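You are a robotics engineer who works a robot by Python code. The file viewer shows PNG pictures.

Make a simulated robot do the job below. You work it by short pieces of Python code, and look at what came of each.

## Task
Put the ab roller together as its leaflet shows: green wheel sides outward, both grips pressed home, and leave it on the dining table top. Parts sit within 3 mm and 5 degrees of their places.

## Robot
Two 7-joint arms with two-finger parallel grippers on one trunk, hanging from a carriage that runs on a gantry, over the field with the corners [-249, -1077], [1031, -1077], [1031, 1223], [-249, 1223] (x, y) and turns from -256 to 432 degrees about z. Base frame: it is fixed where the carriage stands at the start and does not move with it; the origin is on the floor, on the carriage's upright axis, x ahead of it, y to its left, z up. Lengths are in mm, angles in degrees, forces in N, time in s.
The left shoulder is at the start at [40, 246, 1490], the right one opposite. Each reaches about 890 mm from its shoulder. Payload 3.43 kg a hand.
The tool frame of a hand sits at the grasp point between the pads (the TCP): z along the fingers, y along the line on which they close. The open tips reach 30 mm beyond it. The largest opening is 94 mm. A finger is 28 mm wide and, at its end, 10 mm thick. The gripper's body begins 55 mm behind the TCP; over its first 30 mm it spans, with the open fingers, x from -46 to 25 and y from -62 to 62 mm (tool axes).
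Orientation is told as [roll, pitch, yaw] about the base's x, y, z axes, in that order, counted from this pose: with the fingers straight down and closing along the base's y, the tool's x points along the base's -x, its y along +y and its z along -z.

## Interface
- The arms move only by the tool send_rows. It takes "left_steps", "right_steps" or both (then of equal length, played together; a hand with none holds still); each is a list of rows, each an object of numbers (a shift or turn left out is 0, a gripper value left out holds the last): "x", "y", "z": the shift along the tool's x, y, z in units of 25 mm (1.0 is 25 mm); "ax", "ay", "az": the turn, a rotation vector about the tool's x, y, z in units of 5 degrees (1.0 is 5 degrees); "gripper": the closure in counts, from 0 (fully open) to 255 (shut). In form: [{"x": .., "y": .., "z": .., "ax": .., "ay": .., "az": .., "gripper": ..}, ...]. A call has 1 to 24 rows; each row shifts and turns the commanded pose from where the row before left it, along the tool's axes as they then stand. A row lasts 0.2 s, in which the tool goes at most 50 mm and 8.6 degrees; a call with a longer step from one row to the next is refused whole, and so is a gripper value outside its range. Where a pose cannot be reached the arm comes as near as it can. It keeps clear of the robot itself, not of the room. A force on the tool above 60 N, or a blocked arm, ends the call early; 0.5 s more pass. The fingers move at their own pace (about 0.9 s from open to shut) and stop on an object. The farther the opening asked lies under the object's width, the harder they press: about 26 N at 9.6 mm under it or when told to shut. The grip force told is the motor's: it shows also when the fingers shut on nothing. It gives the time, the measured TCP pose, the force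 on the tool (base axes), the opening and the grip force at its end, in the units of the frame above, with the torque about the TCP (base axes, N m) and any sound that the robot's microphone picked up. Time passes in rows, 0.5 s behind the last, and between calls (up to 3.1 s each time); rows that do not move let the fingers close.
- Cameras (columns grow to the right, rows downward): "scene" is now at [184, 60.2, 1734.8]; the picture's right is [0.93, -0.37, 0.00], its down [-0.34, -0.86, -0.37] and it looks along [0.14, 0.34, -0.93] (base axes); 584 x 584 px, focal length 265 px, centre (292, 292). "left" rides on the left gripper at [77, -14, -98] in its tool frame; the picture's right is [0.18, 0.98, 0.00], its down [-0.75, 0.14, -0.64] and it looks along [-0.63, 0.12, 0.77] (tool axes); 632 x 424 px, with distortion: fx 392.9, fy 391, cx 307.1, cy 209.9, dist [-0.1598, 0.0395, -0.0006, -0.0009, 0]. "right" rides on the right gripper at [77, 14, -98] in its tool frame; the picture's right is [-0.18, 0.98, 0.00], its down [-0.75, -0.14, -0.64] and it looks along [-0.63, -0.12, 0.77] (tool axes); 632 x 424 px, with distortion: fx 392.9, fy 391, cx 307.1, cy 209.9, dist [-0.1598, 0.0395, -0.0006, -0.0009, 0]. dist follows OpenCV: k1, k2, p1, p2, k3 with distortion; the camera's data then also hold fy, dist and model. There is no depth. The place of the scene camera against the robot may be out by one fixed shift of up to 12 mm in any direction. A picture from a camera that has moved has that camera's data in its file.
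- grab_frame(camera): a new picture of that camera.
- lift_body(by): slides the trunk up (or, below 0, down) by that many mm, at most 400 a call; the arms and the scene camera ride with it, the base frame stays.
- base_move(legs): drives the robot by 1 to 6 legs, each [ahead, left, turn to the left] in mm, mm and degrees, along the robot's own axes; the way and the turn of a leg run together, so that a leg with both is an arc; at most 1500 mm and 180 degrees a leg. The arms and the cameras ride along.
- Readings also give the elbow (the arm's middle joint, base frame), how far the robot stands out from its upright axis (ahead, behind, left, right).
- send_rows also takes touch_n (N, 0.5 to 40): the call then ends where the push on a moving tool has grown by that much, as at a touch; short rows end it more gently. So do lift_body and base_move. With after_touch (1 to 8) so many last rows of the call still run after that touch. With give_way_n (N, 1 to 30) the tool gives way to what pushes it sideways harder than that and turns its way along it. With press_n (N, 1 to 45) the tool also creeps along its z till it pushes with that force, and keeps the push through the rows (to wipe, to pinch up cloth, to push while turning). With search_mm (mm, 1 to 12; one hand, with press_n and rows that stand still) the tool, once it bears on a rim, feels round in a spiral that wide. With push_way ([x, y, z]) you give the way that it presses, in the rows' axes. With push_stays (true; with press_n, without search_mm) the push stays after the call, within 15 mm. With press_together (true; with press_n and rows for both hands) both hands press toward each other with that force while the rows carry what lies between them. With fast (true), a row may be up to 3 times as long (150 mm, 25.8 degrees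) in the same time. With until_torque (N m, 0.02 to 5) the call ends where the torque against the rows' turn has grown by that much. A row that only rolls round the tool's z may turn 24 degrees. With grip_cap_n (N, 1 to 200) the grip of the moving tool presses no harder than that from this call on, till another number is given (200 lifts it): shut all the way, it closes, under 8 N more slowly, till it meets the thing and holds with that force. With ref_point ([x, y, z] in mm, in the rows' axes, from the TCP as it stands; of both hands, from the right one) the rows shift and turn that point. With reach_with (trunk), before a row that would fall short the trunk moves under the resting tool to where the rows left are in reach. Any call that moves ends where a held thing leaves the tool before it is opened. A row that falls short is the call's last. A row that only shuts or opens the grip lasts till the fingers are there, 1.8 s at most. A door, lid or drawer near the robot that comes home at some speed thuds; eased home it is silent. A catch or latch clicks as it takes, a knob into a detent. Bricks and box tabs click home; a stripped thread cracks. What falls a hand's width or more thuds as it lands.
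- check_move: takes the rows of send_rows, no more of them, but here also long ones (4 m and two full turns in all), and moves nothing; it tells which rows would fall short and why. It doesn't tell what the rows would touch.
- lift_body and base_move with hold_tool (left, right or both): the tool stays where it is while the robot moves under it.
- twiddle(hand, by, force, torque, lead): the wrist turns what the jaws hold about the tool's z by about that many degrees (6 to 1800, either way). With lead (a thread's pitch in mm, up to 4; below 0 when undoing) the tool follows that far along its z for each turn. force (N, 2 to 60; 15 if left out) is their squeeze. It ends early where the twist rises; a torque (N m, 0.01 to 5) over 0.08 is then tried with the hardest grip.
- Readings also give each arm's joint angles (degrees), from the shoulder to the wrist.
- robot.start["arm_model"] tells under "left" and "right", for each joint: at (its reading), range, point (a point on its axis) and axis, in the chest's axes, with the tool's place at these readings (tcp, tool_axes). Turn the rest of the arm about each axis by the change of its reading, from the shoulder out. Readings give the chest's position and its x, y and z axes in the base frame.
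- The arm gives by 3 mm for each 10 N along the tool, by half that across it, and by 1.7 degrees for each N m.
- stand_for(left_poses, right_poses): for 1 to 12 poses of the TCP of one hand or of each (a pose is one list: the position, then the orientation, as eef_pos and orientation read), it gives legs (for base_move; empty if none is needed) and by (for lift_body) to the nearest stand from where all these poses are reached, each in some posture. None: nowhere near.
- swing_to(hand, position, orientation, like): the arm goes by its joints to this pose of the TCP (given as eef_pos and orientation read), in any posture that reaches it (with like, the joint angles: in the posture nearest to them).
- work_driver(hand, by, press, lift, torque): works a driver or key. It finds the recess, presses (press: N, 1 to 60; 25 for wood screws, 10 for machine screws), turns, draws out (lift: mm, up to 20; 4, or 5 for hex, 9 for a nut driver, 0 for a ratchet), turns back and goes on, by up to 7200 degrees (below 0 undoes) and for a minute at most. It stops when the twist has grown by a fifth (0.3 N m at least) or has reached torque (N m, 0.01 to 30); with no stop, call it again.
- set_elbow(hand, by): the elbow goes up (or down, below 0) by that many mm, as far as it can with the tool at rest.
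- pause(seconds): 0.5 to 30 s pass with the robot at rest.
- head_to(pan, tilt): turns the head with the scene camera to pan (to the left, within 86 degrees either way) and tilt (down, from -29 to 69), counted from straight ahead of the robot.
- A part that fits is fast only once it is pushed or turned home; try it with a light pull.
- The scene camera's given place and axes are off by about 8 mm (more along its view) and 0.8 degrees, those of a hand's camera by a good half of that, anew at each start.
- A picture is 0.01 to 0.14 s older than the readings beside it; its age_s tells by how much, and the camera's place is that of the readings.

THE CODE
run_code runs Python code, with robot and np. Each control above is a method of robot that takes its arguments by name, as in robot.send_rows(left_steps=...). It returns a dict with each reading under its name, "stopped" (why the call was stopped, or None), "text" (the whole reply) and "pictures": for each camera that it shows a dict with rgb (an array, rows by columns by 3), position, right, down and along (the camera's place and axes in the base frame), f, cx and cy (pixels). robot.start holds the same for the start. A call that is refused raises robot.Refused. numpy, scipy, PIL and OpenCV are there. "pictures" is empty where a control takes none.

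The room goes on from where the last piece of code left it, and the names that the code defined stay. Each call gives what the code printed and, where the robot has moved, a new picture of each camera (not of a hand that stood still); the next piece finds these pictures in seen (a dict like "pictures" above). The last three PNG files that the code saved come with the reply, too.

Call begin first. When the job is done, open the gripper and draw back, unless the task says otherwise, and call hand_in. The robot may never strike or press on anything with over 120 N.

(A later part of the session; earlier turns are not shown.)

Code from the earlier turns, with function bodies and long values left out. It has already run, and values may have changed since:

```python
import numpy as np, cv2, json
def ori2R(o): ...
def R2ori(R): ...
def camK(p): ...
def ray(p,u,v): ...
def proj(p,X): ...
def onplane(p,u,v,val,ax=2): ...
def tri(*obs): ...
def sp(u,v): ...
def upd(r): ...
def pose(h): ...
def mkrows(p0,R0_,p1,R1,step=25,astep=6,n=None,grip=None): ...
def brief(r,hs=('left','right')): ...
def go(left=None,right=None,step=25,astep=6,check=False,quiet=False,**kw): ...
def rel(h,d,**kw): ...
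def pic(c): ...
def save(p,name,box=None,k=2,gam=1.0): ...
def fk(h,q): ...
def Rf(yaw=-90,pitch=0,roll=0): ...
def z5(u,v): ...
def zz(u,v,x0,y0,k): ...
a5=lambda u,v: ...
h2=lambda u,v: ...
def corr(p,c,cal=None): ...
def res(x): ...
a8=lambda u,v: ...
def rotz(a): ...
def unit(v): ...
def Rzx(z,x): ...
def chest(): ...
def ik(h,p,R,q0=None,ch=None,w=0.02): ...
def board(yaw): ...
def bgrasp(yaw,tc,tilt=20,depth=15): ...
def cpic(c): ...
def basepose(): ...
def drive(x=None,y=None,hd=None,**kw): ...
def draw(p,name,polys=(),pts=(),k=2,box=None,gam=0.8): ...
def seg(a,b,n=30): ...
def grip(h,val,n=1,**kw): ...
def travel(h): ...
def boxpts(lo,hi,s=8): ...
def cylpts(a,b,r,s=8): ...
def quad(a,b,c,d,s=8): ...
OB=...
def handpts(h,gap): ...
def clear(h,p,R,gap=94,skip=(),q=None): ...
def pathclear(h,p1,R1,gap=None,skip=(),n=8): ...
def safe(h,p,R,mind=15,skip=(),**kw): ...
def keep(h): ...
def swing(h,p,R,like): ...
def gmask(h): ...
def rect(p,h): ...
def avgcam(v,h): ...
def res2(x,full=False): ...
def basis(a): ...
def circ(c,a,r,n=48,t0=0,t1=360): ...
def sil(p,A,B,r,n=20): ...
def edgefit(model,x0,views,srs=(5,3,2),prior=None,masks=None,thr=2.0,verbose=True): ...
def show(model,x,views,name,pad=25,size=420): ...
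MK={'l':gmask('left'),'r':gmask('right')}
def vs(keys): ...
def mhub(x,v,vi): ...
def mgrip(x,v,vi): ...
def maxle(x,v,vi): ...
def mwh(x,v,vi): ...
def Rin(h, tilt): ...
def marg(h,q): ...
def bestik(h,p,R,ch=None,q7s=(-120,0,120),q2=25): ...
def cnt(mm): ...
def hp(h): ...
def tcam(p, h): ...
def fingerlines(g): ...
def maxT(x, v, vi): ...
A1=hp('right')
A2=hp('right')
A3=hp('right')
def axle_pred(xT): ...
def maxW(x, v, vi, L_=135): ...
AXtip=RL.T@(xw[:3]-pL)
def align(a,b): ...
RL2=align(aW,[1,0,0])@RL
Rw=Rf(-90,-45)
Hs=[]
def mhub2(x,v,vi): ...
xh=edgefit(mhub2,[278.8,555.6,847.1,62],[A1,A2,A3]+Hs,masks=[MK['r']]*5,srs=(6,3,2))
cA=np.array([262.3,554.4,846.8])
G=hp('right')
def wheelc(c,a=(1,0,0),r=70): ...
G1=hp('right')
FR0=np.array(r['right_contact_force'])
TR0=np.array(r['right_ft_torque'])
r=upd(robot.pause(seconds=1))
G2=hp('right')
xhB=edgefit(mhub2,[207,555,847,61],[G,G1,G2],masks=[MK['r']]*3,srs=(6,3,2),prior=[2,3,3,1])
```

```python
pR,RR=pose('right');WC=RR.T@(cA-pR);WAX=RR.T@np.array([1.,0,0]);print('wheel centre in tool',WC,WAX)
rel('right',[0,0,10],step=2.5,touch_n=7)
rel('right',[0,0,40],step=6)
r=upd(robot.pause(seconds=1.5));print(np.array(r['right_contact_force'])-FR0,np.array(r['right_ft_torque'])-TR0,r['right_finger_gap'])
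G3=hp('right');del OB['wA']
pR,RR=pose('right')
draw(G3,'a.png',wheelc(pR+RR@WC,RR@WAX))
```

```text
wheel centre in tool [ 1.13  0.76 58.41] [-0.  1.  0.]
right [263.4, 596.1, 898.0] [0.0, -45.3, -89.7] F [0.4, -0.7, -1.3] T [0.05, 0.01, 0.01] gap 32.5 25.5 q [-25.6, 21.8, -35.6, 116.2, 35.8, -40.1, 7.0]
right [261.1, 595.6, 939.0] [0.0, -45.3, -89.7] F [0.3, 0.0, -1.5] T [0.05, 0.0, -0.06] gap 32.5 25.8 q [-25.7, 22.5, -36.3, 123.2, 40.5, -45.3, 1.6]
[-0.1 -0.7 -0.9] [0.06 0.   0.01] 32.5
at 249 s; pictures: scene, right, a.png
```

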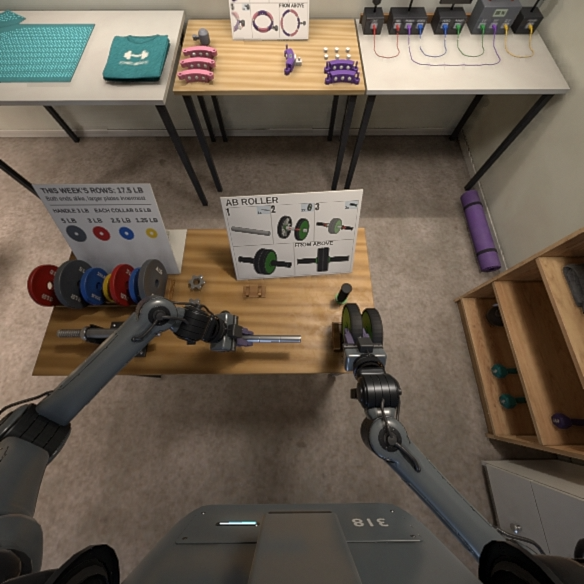

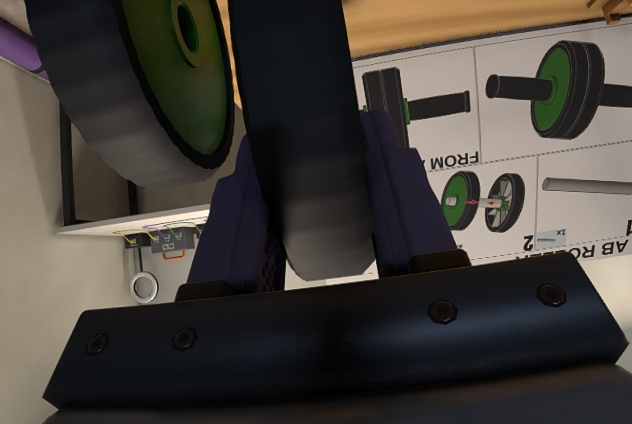

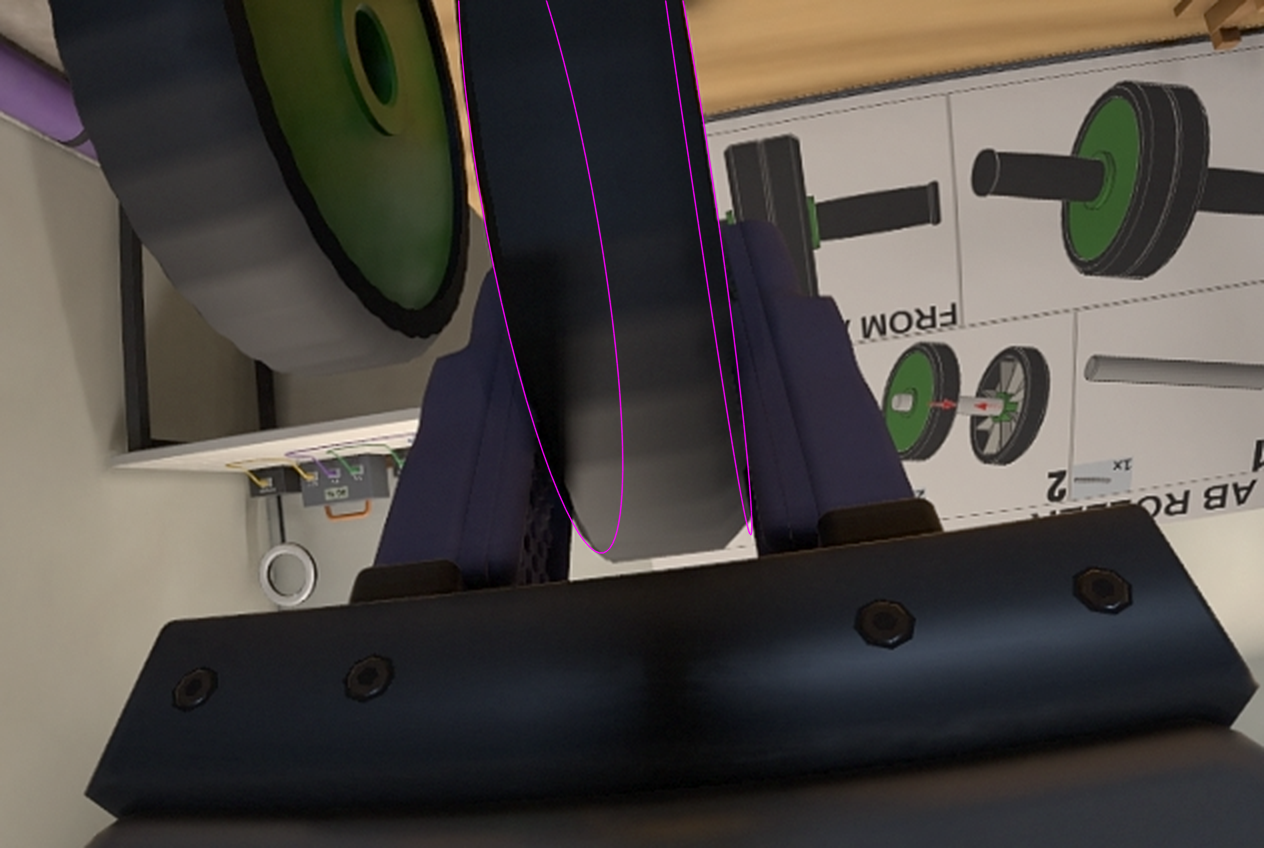

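```python
def wheel_to(c,R=None,**kw):
    R=pose('right')[1] if R is None else R
    return go(right=(np.array(c,float)-R@WC,R),**kw)
def tip_to(t,R=None,**kw):
    R=RL2 if R is None else R
    return go(left=(np.array(t,float)-R@AXtip,R),**kw)
Rw2=align(Rw@WAX,[1,0,0])@Rw
wheel_to([345,575,895],Rw2,step=15)
tip_to([400,580,842],step=12)
wheel_to([350,580,842],Rw2,step=10)
T1=hp('right');U1=hp('left')
pL,RL=pose('left');pR,RR=pose('right');tip=pL+RL@AXtip;wc=pR+RR@WC;print(tip,wc)
xw=edgefit(maxW,[*tip,0,0],[T1],masks=[MK['r']],srs=(8,4,2),prior=[3,3,3,1,1])
draw(T1,'a.png',maxW(xw,T1,0)+wheelc(wc,RR@WAX))
draw(U1,'b.png',mhub2(np.array([*(wc+[15,0,0]),61]),U1,0),k=5,box=(220,170,400,310),gam=.6)
```

```text
right [345.1, 614.1, 936.8] [0.0, -44.6, -89.9] F [0.7, 0.3, -1.3] T [0.02, 0.01, -0.02] gap 32.5 25.5 q [-24.2, 9.3, -46.3, 118.3, 55.3, -39.7, -14.8]
left [566.4, 576.2, 854.1] [0.0, -29.2, 179.1] F [0.9, 0.1, -1.3] T [-0.02, -0.1, 0.01] gap 20.8 25.0 q [16.6, 37.5, -44.2, 92.4, -62.5, -22.6, 15.9]
right [348.4, 621.0, 883.9] [0.0, -45.2, -89.9] F [1.3, 0.0, -1.9] T [0.08, 0.02, -0.01] gap 32.5 25.7 q [-23.7, 10.7, -46.2, 109.0, 49.0, -34.1, -3.9]
[401.24 579.06 843.31] [349.23 580.35 841.94]
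fit [404.56 572.53 841.21   0.13  -0.13] n [58] med px 0.19
at 254 s; pictures: scene, right, left, a.png, b.png
```

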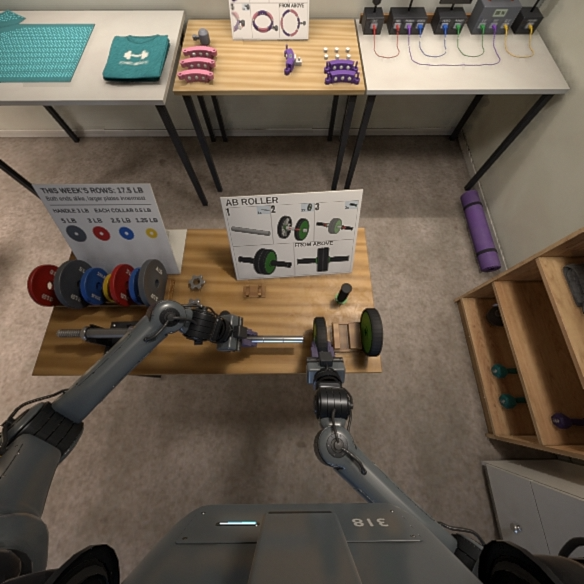

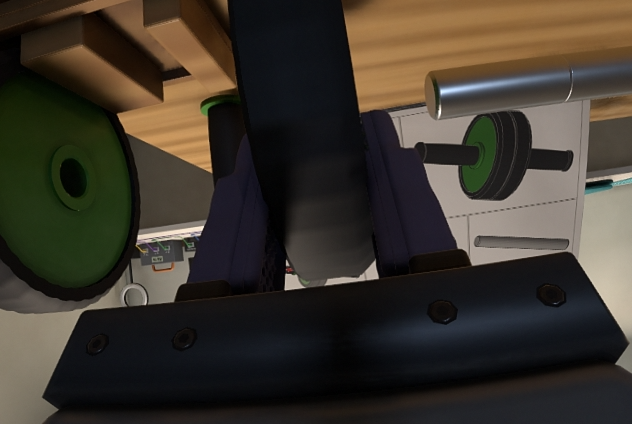

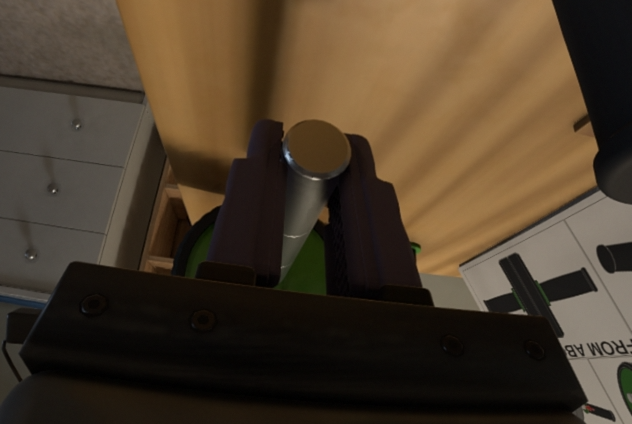

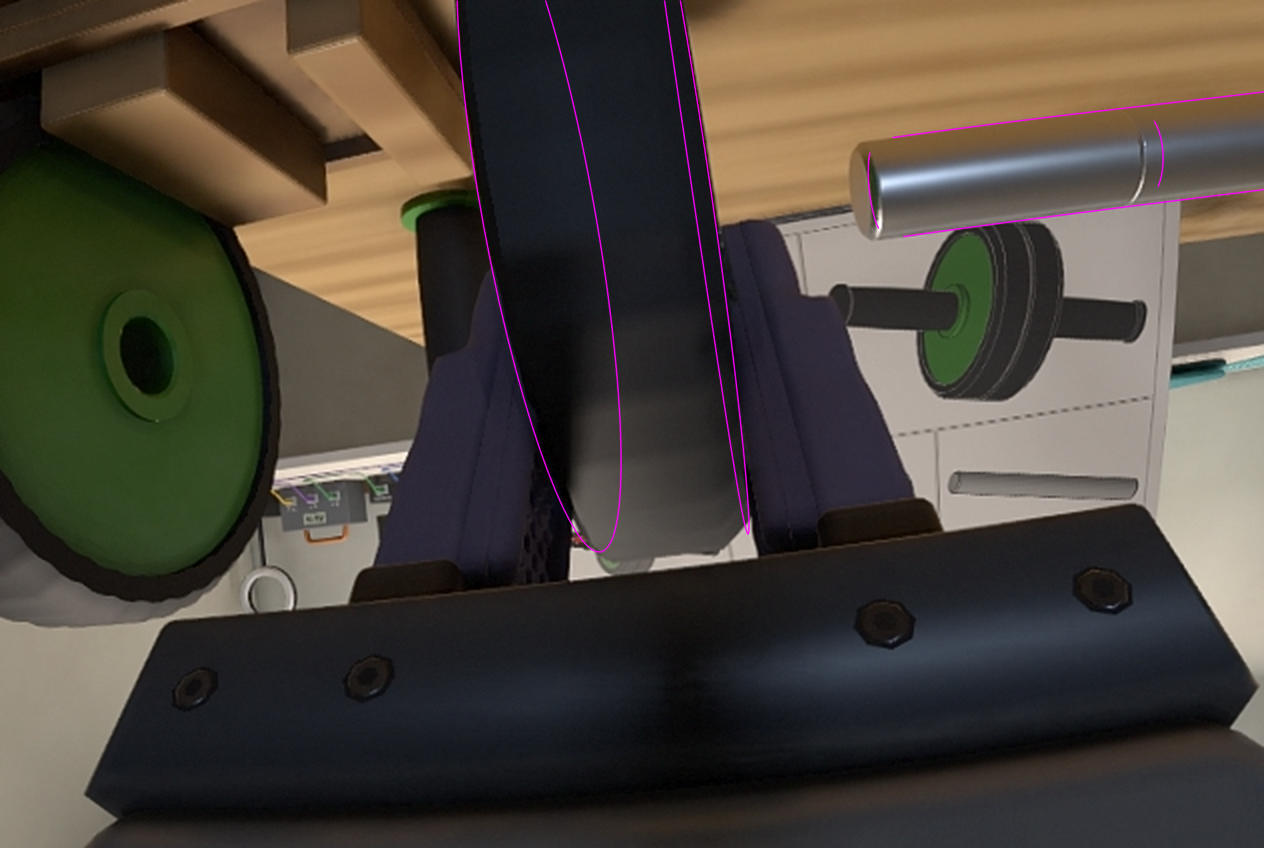

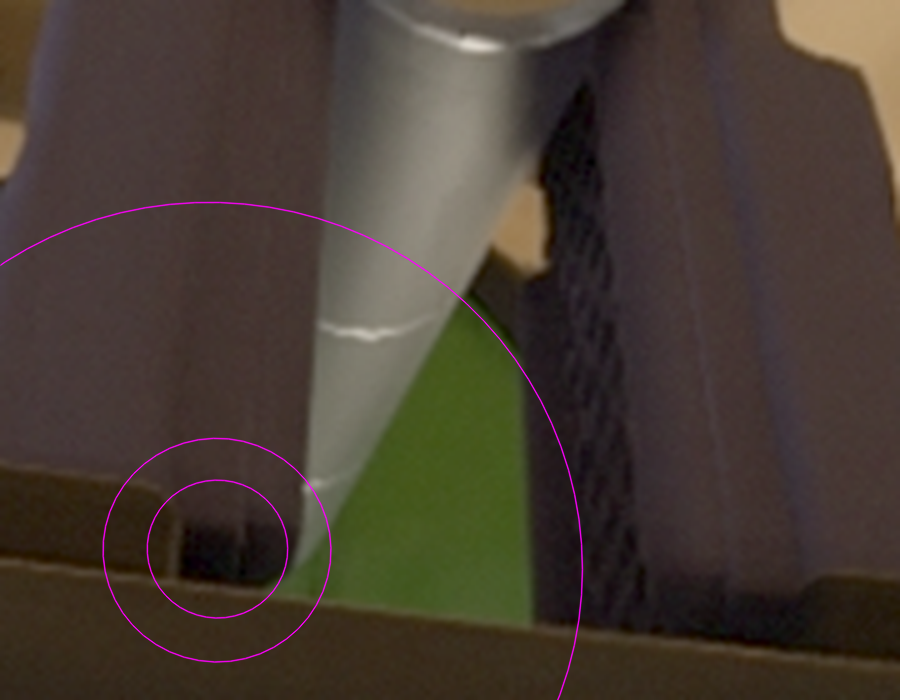

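```python
save(U1,'a.png',(150,100,450,320),4,.55)
tip_to([400,605,856],step=12)
U2=hp('left');T2=hp('right')
pR,RR=pose('right');wc=pR+RR@WC
xh2=edgefit(mhub2,[*(wc+[15,0,0]),61],[U2],srs=(6,3,2),prior=[1,4,4,1]);print(wc)
draw(U2,'b.png',mhub2(xh2,U2,0),k=4,box=(150,100,450,320),gam=.55)
```

```text
left [565.9, 601.3, 867.7] [0.1, -29.2, 179.1] F [0.0, 1.0, -0.4] T [-0.01, -0.14, 0.0] gap 20.8 25.3 q [13.3, 40.3, -43.5, 99.4, -62.3, -24.0, 19.1]
fit [364.65 582.53 841.4   61.23] n [89] med px 0.55
[349.23 580.35 842.14]
at 255 s; pictures: scene, left, a.png, b.png
```

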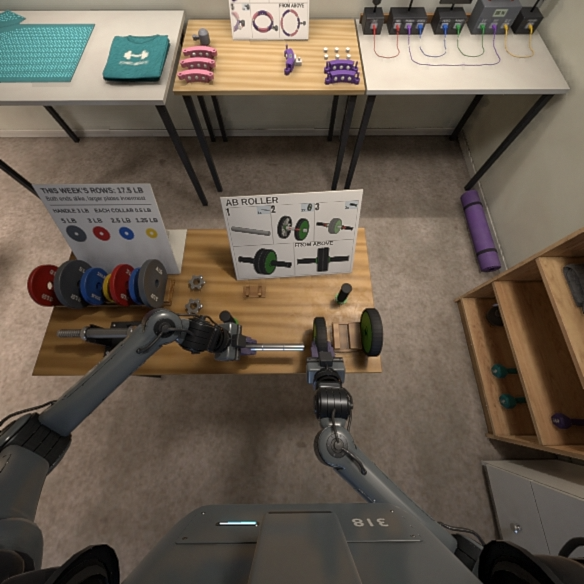

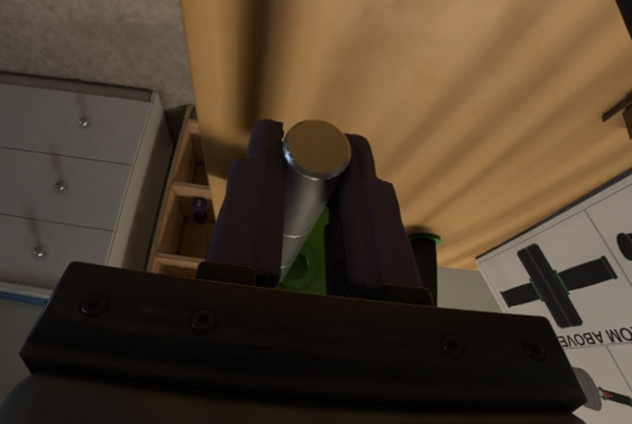

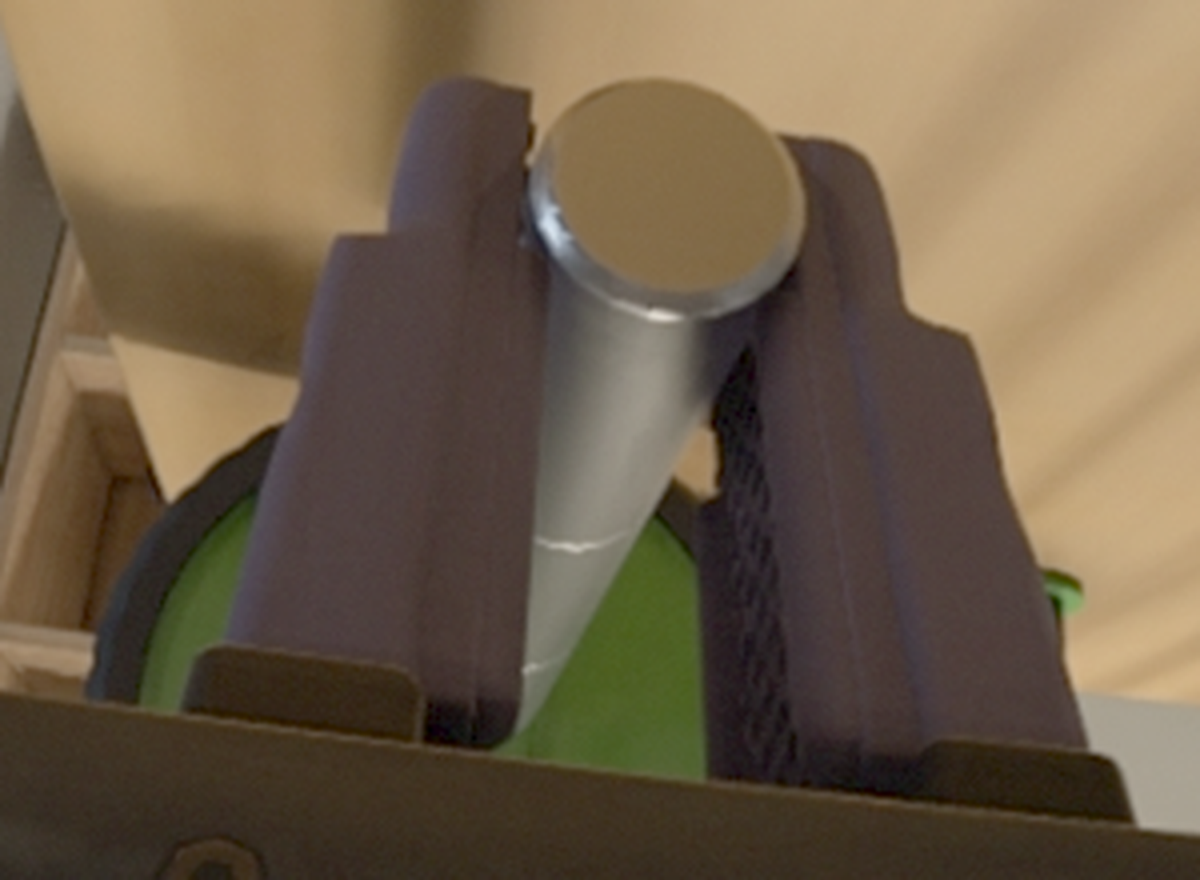

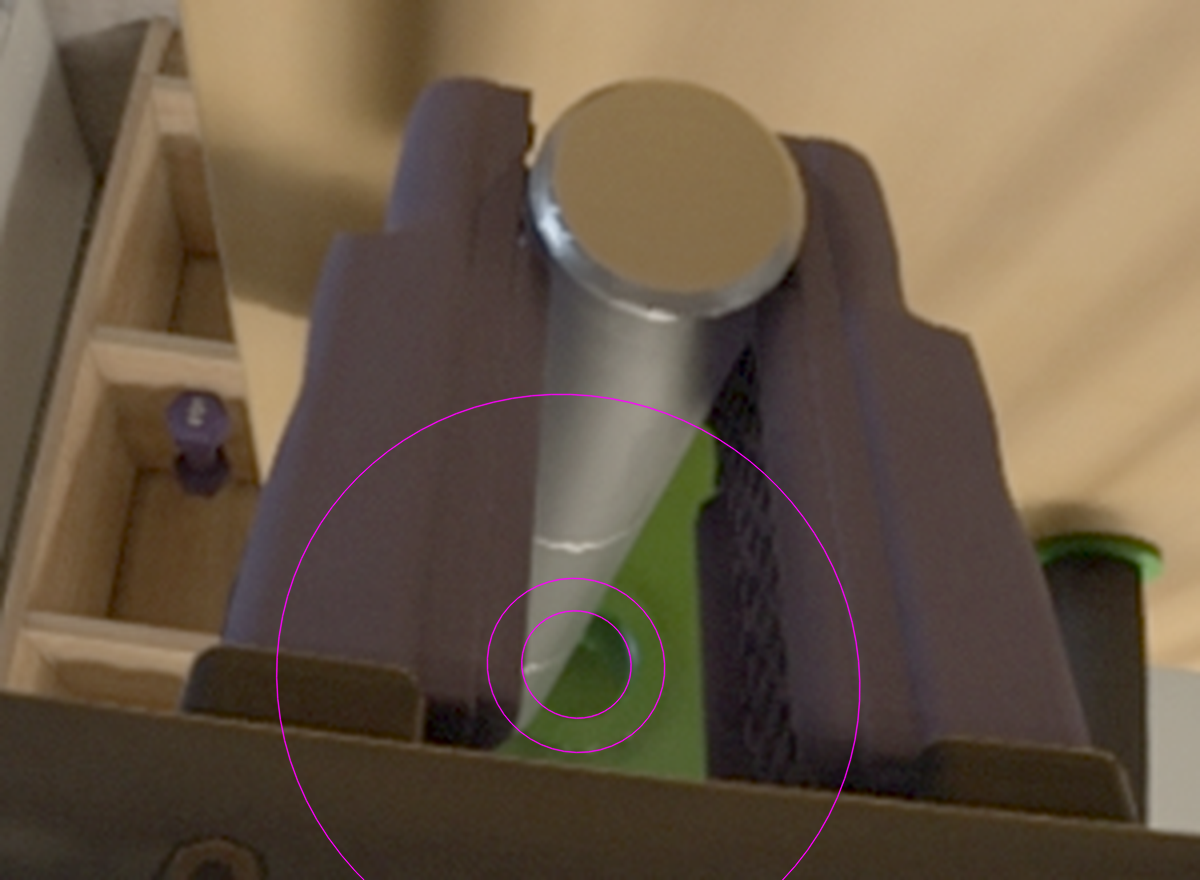

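```python
def mdisc(x,v,vi): return [circ(x[:3],[1,0,0],11.4),circ(x[:3]-[1,0,0],[1,0,0],x[3],120,150,390)]
vv,mm=vs([('l',9),('l',10),('r',5)])
xd=edgefit(mdisc,[278.8,555.6,847.1,61.5],vv,masks=mm,srs=(3,2,1.5))
tip_to([376,580,842],step=8)
U3=hp('left');T3=hp('right');S=cpic('scene')
pL,RL=pose('left');pR,RR=pose('right');tip=pL+RL@AXtip;wc=pR+RR@WC;print(tip,wc)
Ut=tcam(U3,'left')
save(U3,'a.png',(150,100,450,320),4,.55)
draw(T3,'b.png',maxW(np.array([*tip,0,0]),T3,0),k=4,box=(330,30,632,200),gam=.7)
draw(S,'c.png',maxW(np.array([*tip,0,0]),S,0)+wheelc(wc),k=10,box=(230,305,350,385),gam=.7)
```

```text
fit [276.24 555.5  846.02  61.92] n [81, 80, 19] med px 0.3
left [538.3, 578.0, 853.0] [0.0, -29.1, 179.2] F [-0.5, -0.7, -1.3] T [-0.01, -0.1, 0.01] gap 20.8 25.2 q [17.3, 34.6, -45.7, 92.1, -62.1, -25.3, 17.3]
[373.35 580.47 842.02] [349.53 580.43 842.07]
at 257 s; pictures: scene, left, a.png, b.png, c.png
```

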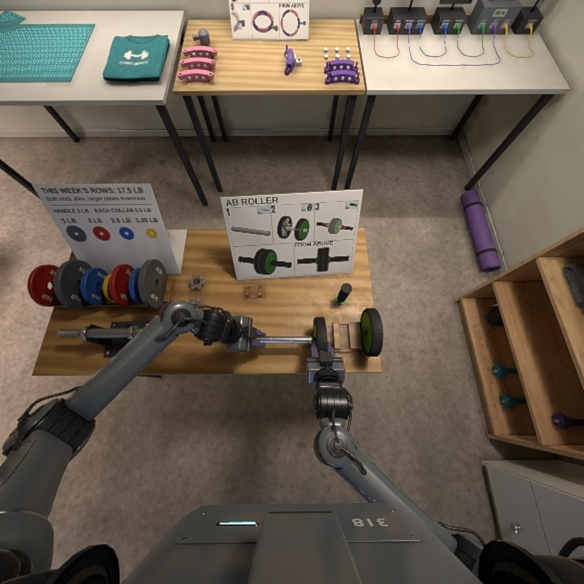

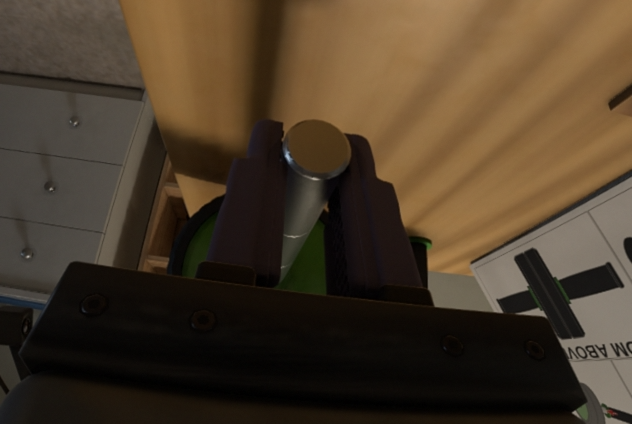

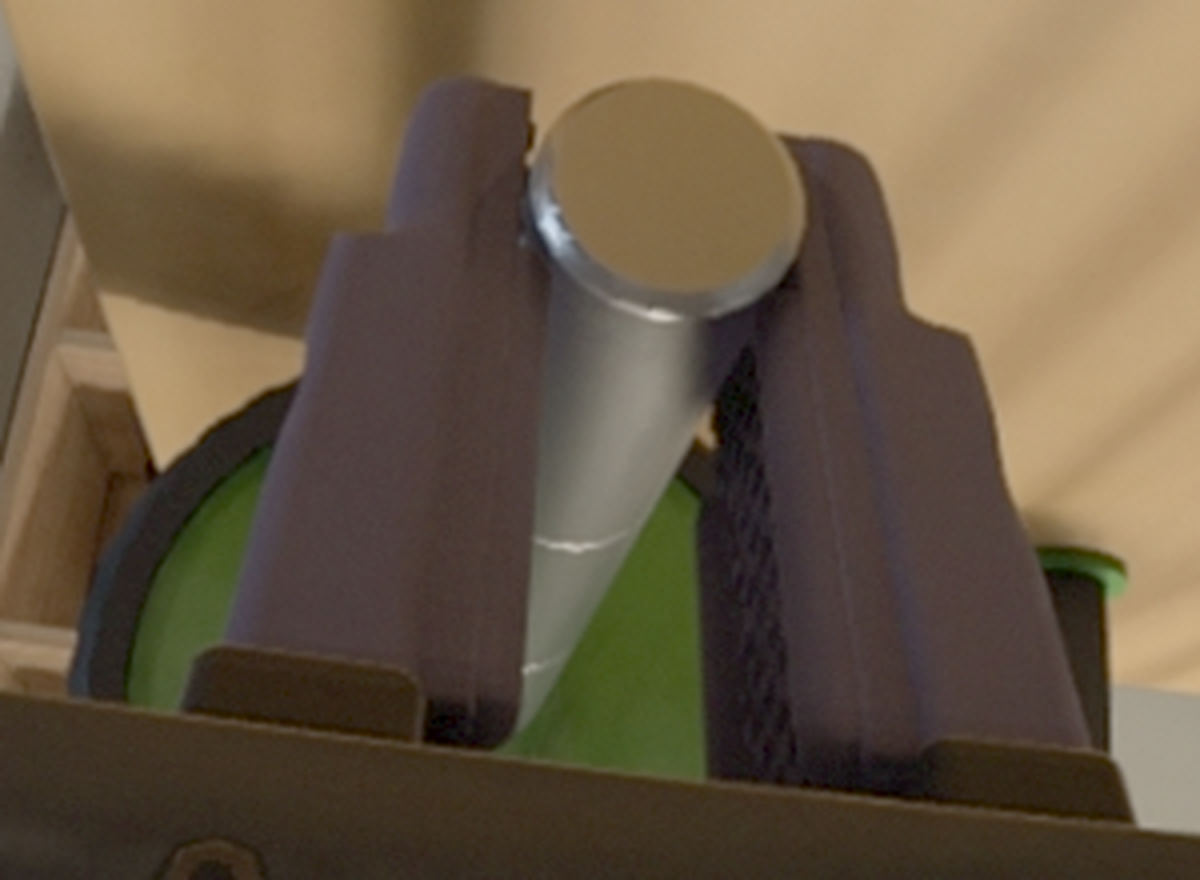

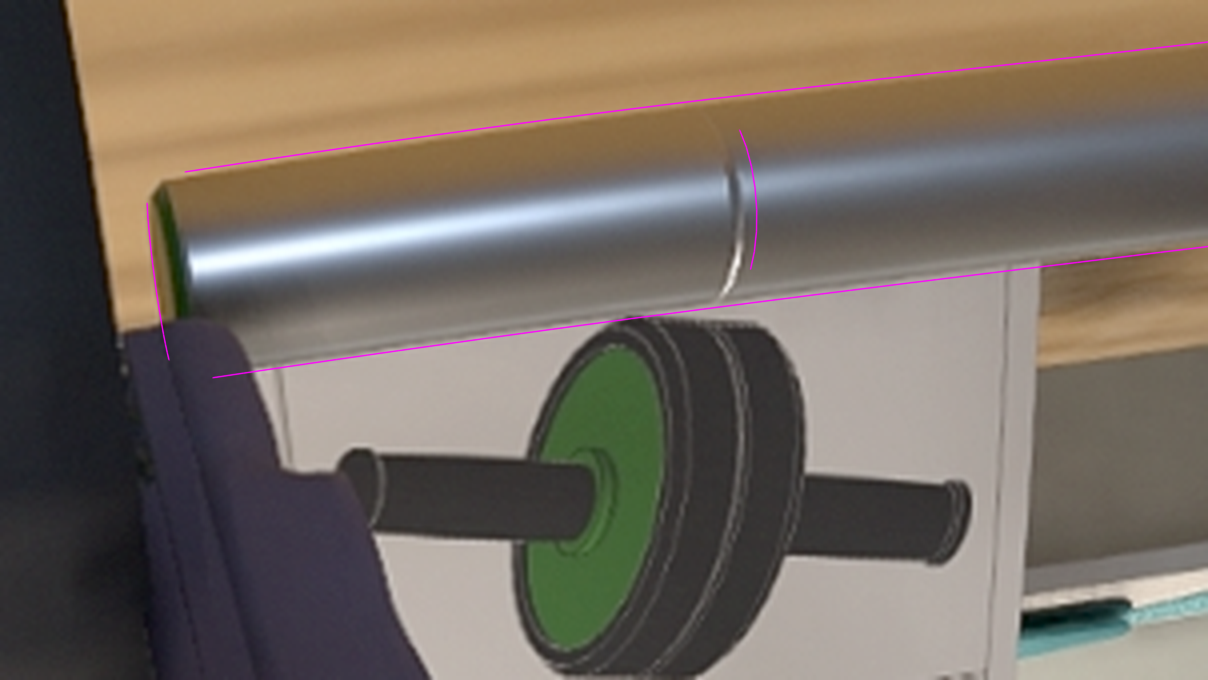

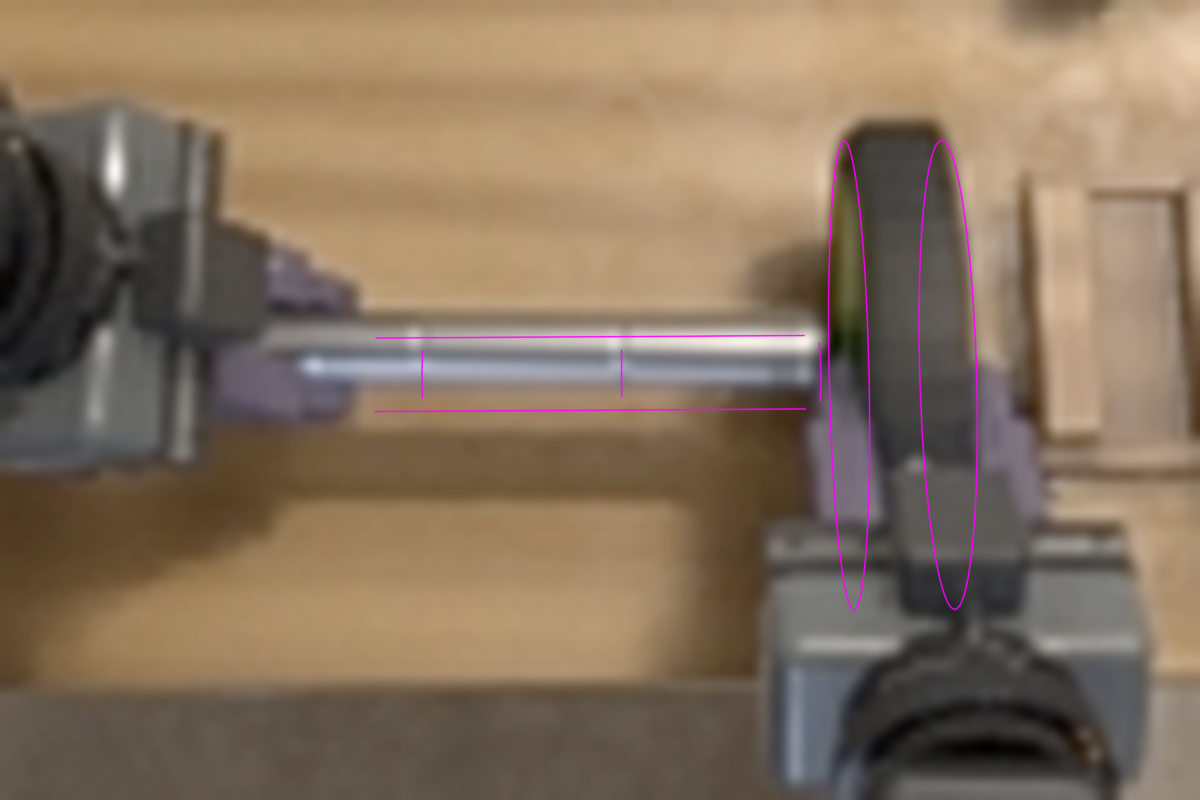

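```python
m=np.zeros((424,632),np.uint8)
def z4(pts): return np.array([zz(u,v,150,100,4) for u,v in pts]).round().astype(np.int32)
cv2.fillPoly(m,[z4([(90,690),(170,690),(200,630),(255,450),(230,440),(110,560)])],255)
cv2.fillPoly(m,[z4([(682,465),(700,470),(698,520),(672,500)])],255)
def mdisc2(x,v,vi): return [circ([wc[0]+14,x[0],x[1]],[1,0,0],61.9,400)]
xd=edgefit(mdisc2,[wc[1],wc[2]],[U3],masks=[m],srs=(3,2,1.5))
m2=np.zeros((424,632),np.uint8);cv2.fillPoly(m2,[z4([(670,430),(700,440),(540,735),(522,715)])],255)
for dz in (-2,0,2):
    def ms(x,v,vi): return sil(v,[tip[0],x[0],tip[2]+dz],[tip[0]+150,x[1],tip[2]+dz*0.2],11,150)
    xs=edgefit(ms,[tip[1],tip[1]-.3],[U3],masks=[m2],srs=(4,2,1.5))
draw(U3,'a.png',mdisc2(xd,U3,0)+ms(xs,U3,0),k=4,box=(150,100,450,320),gam=.55)
xw=edgefit(maxW,[*tip,0,0],[T3],masks=[MK['r']],srs=(4,2),prior=[5,8,5,1,1])
```

```text
fit [581.43 840.01] n [62] med px 0.24
fit [578.77 578.27] n [145] med px 0.05
fit [579.64 578.43] n [142] med px 0.01
fit [580.47 578.61] n [134] med px 0.0
fit [373.93 575.14 840.25  -0.83  -0.37] n [81] med px 0.19
at 257 s; pictures: a.png
```

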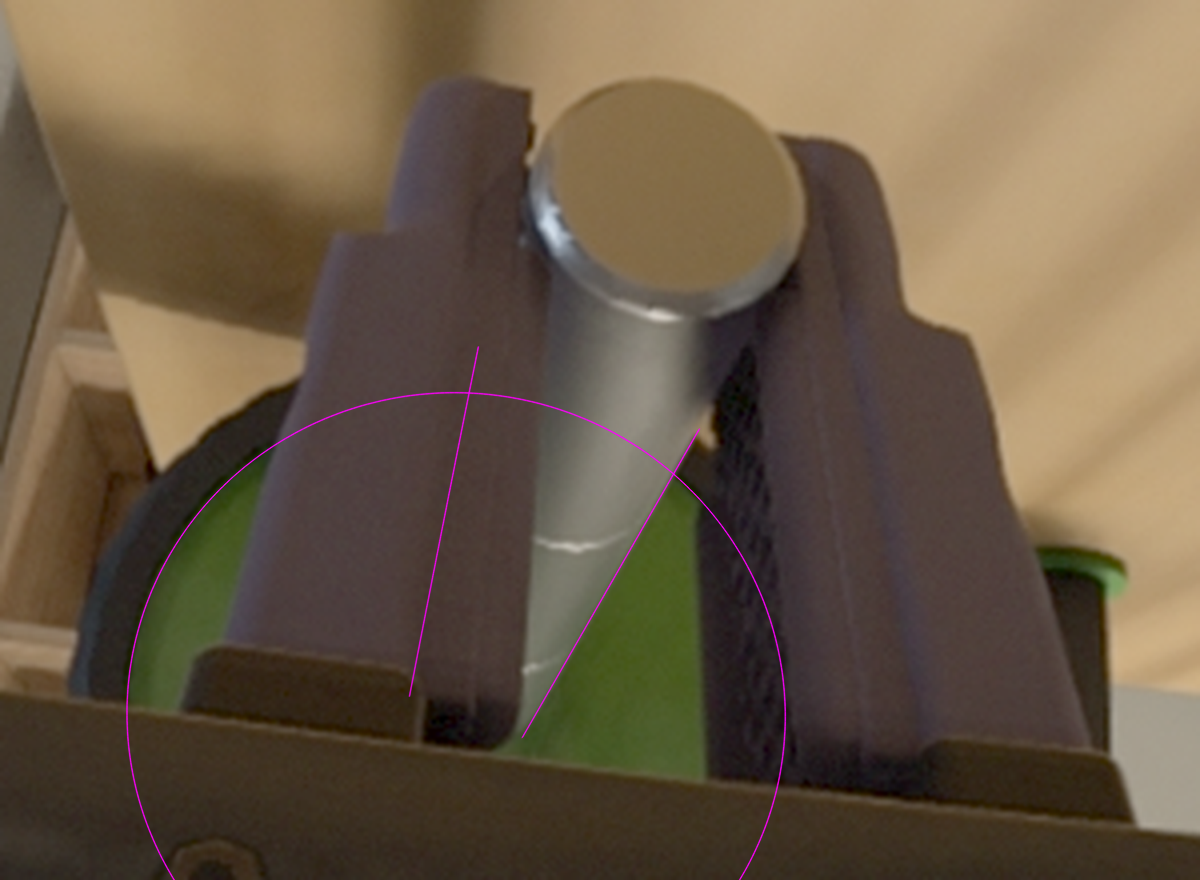

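```python
def forces(t=1.0):
    r=upd(robot.pause(seconds=t))
    for h in('left','right'): print('  ',h,r[h+'_eef_pos'],'F',r[h+'_contact_force'],'T',r[h+'_ft_torque'],'gap',r[h+'_finger_gap'])
    return r
rel('left',[0,3,1],step=2)
forces()
r=rel('left',[-22,0,0],step=1.2,touch_n=3)
forces()
T4=hp('right');save(T4,'a.png',(330,30,632,200),4,.7)
```

```text
left [539.8, 581.4, 853.6] [0.0, -29.1, 179.2] F [-0.2, -0.4, -1.7] T [-0.04, -0.11, -0.01] gap 20.8 24.8 q [16.9, 34.9, -45.7, 92.9, -62.0, -25.4, 17.5]
   left [540.1, 581.5, 853.6] F [-0.8, -0.1, -1.7] T [0.01, -0.11, 0.02] gap 20.8
   right [348.5, 621.0, 884.1] F [-0.3, -0.1, -1.2] T [0.07, 0.0, 0.01] gap 32.5
left [517.8, 580.6, 852.5] [0.0, -29.1, 179.2] F [0.3, -0.5, 0.1] T [0.01, -0.09, 0.02] gap 20.8 25.7 q [17.5, 32.3, -46.9, 92.1, -61.5, -27.4, 18.2]
   left [517.8, 580.8, 852.4] F [-0.8, 1.1, -1.3] T [0.0, -0.1, 0.03] gap 20.8
   right [348.5, 621.0, 884.1] F [-0.2, 0.3, -1.3] T [0.06, -0.01, 0.0] gap 32.5
at 264 s; pictures: scene, left, a.png
```

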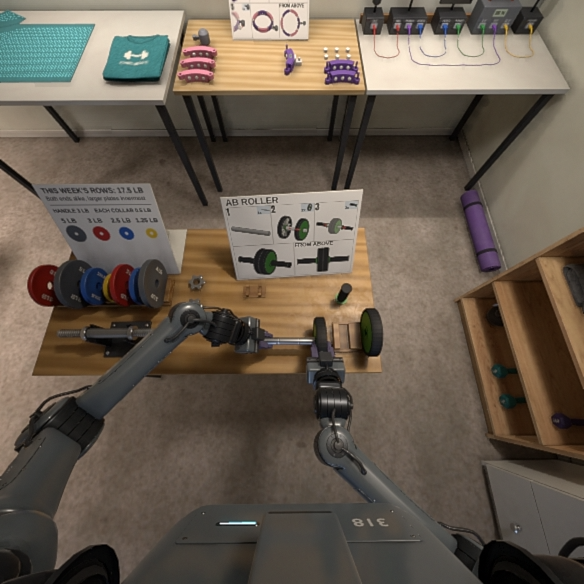

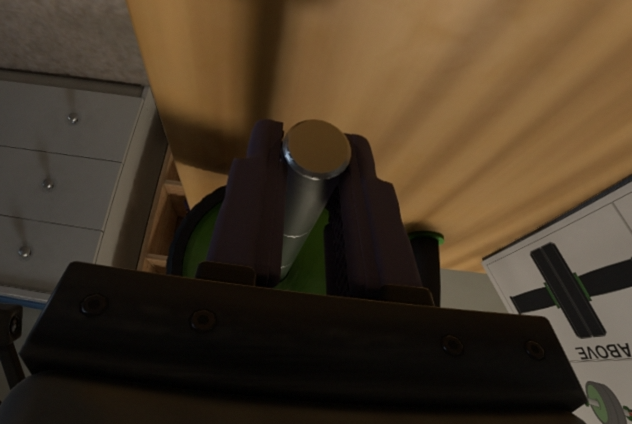

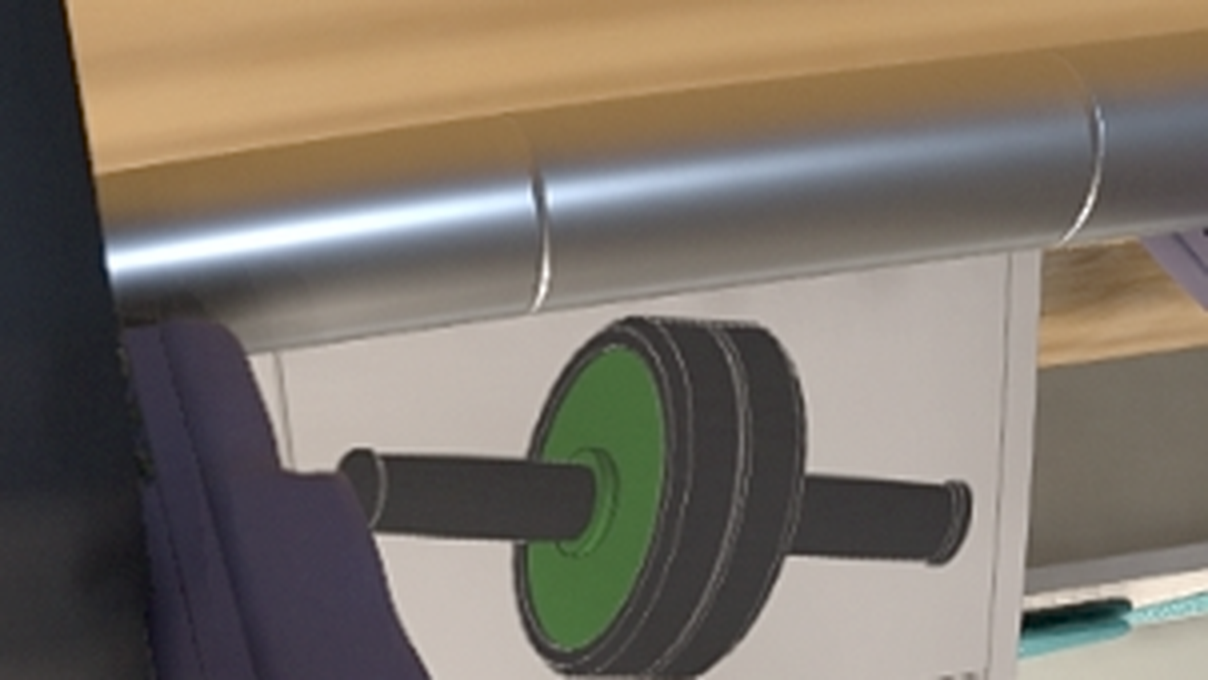

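```python
r=rel('right',[50,0,0],step=2.5,touch_n=3.5)
forces()
if not r['stopped']:
    r=rel('right',[45,0,0],step=2.5,touch_n=3.5)
    forces()
S=cpic('scene');save(S,'a.png',(200,295,350,395),8,.7)
```

```text
right [399.1, 620.4, 883.9] [0.1, -45.3, -89.9] F [-0.5, 0.4, -0.7] T [0.06, 0.01, 0.0] gap 32.5 25.7 q [-21.7, 3.3, -49.6, 103.6, 53.5, -31.7, -8.4]
   left [517.8, 580.8, 852.4] F [-0.5, 0.1, -1.2] T [0.01, -0.15, 0.02] gap 20.8
   right [398.7, 620.5, 883.8] F [0.1, -1.1, -1.3] T [0.01, 0.02, 0.01] gap 32.5
right [443.0, 620.1, 883.5] [-0.1, -45.2, -89.9] F [-0.9, -1.3, -1.5] T [0.03, 0.04, -0.03] gap 32.5 25.9 q [-20.2, -3.1, -52.1, 97.7, 56.7, -28.9, -10.7]
   left [517.9, 581.0, 852.5] F [-0.6, 1.0, -1.6] T [0.04, -0.1, -0.1] gap 20.8
   right [443.0, 620.1, 883.5] F [-0.1, -0.8, -2.6] T [-0.02, -0.01, -0.01] gap 32.5
at 274 s; pictures: scene, right, a.png
```

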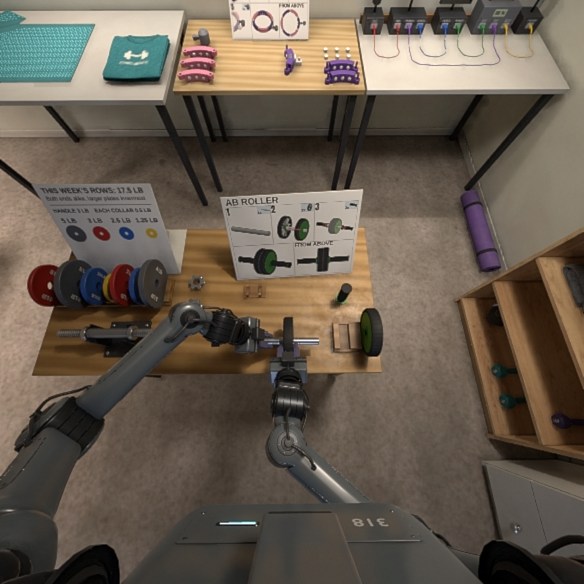

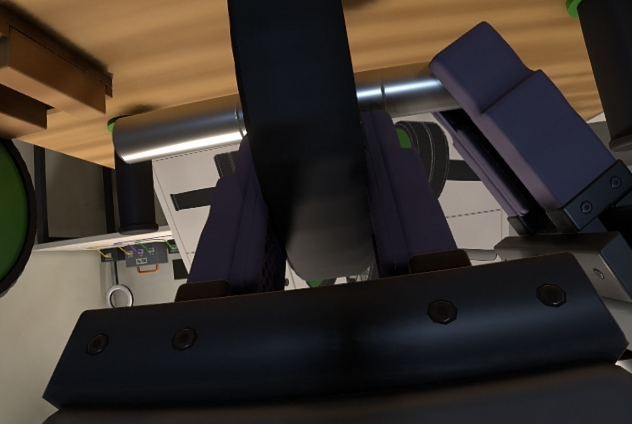

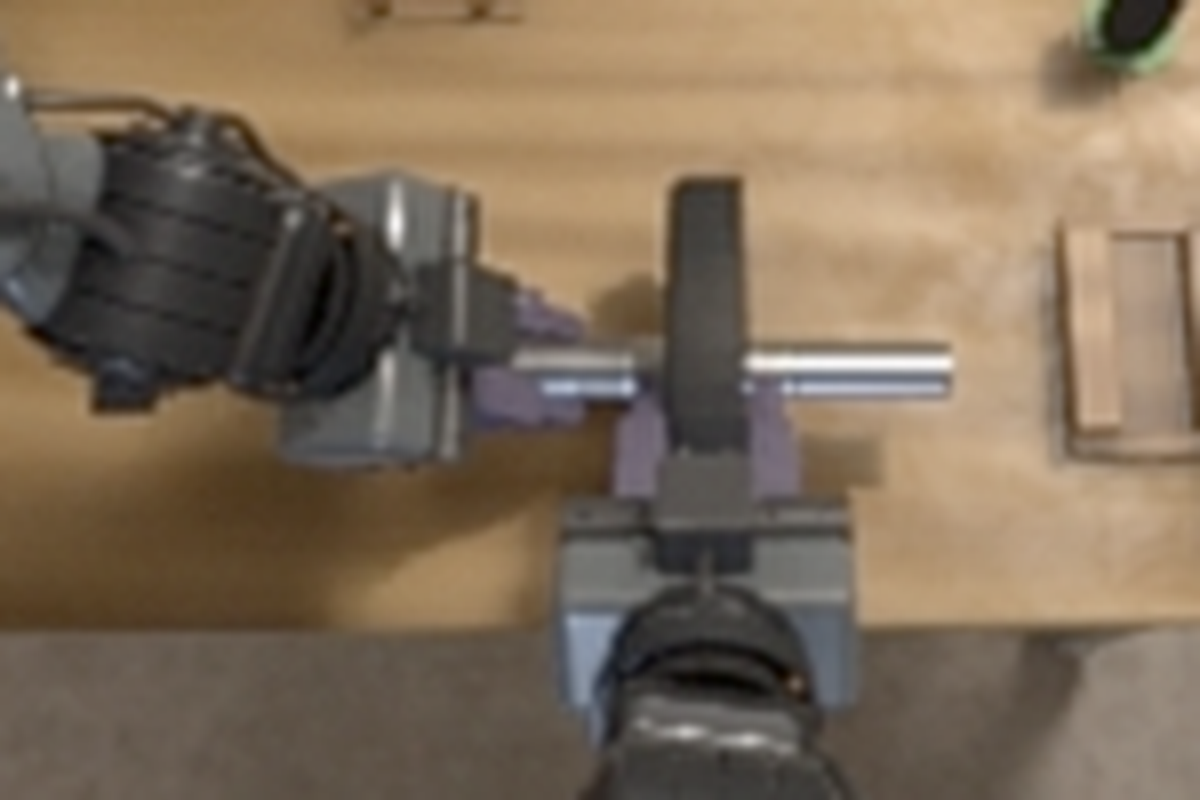

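```python
T5=hp('right')
grip('left',cnt(36),2)
pL,RL=pose('left')
r=rel('left',RL[:,2]*21+np.array([1.5,0,0]),step=3,touch_n=3)
T6=hp('right')
grip('left',cnt(28));grip('left',255,3)
forces()
T7=hp('right')
save(np.vstack([T5['rgb'][0:240],T7['rgb'][0:240]]),'a.png',None,2,.7)
```

```text
left [517.8, 581.0, 852.5] [-0.1, -29.1, 179.2] F [-0.3, 0.9, 0.7] T [0.02, 0.01, 0.01] gap 35.7 0.0 q [17.5, 32.3, -46.9, 92.1, -61.6, -27.3, 18.2]
left [507.6, 581.5, 834.3] [-0.1, -29.1, 179.2] F [-0.6, 0.1, 0.8] T [-0.06, 0.0, 0.02] gap 35.7 0.0 q [17.5, 30.4, -48.2, 88.5, -59.0, -27.4, 15.3]
left [507.6, 581.7, 834.3] [0.0, -29.1, 179.2] F [0.4, -0.3, -0.7] T [0.02, 0.01, -0.04] gap 27.7 0.0 q [17.5, 30.4, -48.2, 88.6, -58.9, -27.4, 15.3]
left [507.6, 581.1, 834.2] [0.0, -29.1, 179.1] F [-0.5, 1.5, -0.3] T [0.0, -0.02, -0.04] gap 25.2 26.0 q [17.6, 30.3, -48.2, 88.4, -59.0, -27.3, 15.2]
   left [507.6, 581.1, 834.2] F [-0.7, 0.8, -0.5] T [-0.01, 0.0, -0.12] gap 25.2
   right [443.0, 619.9, 883.2] F [0.0, -1.0, -3.0] T [0.04, 0.03, -0.03] gap 32.5
at 280 s; pictures: scene, left, a.png
```

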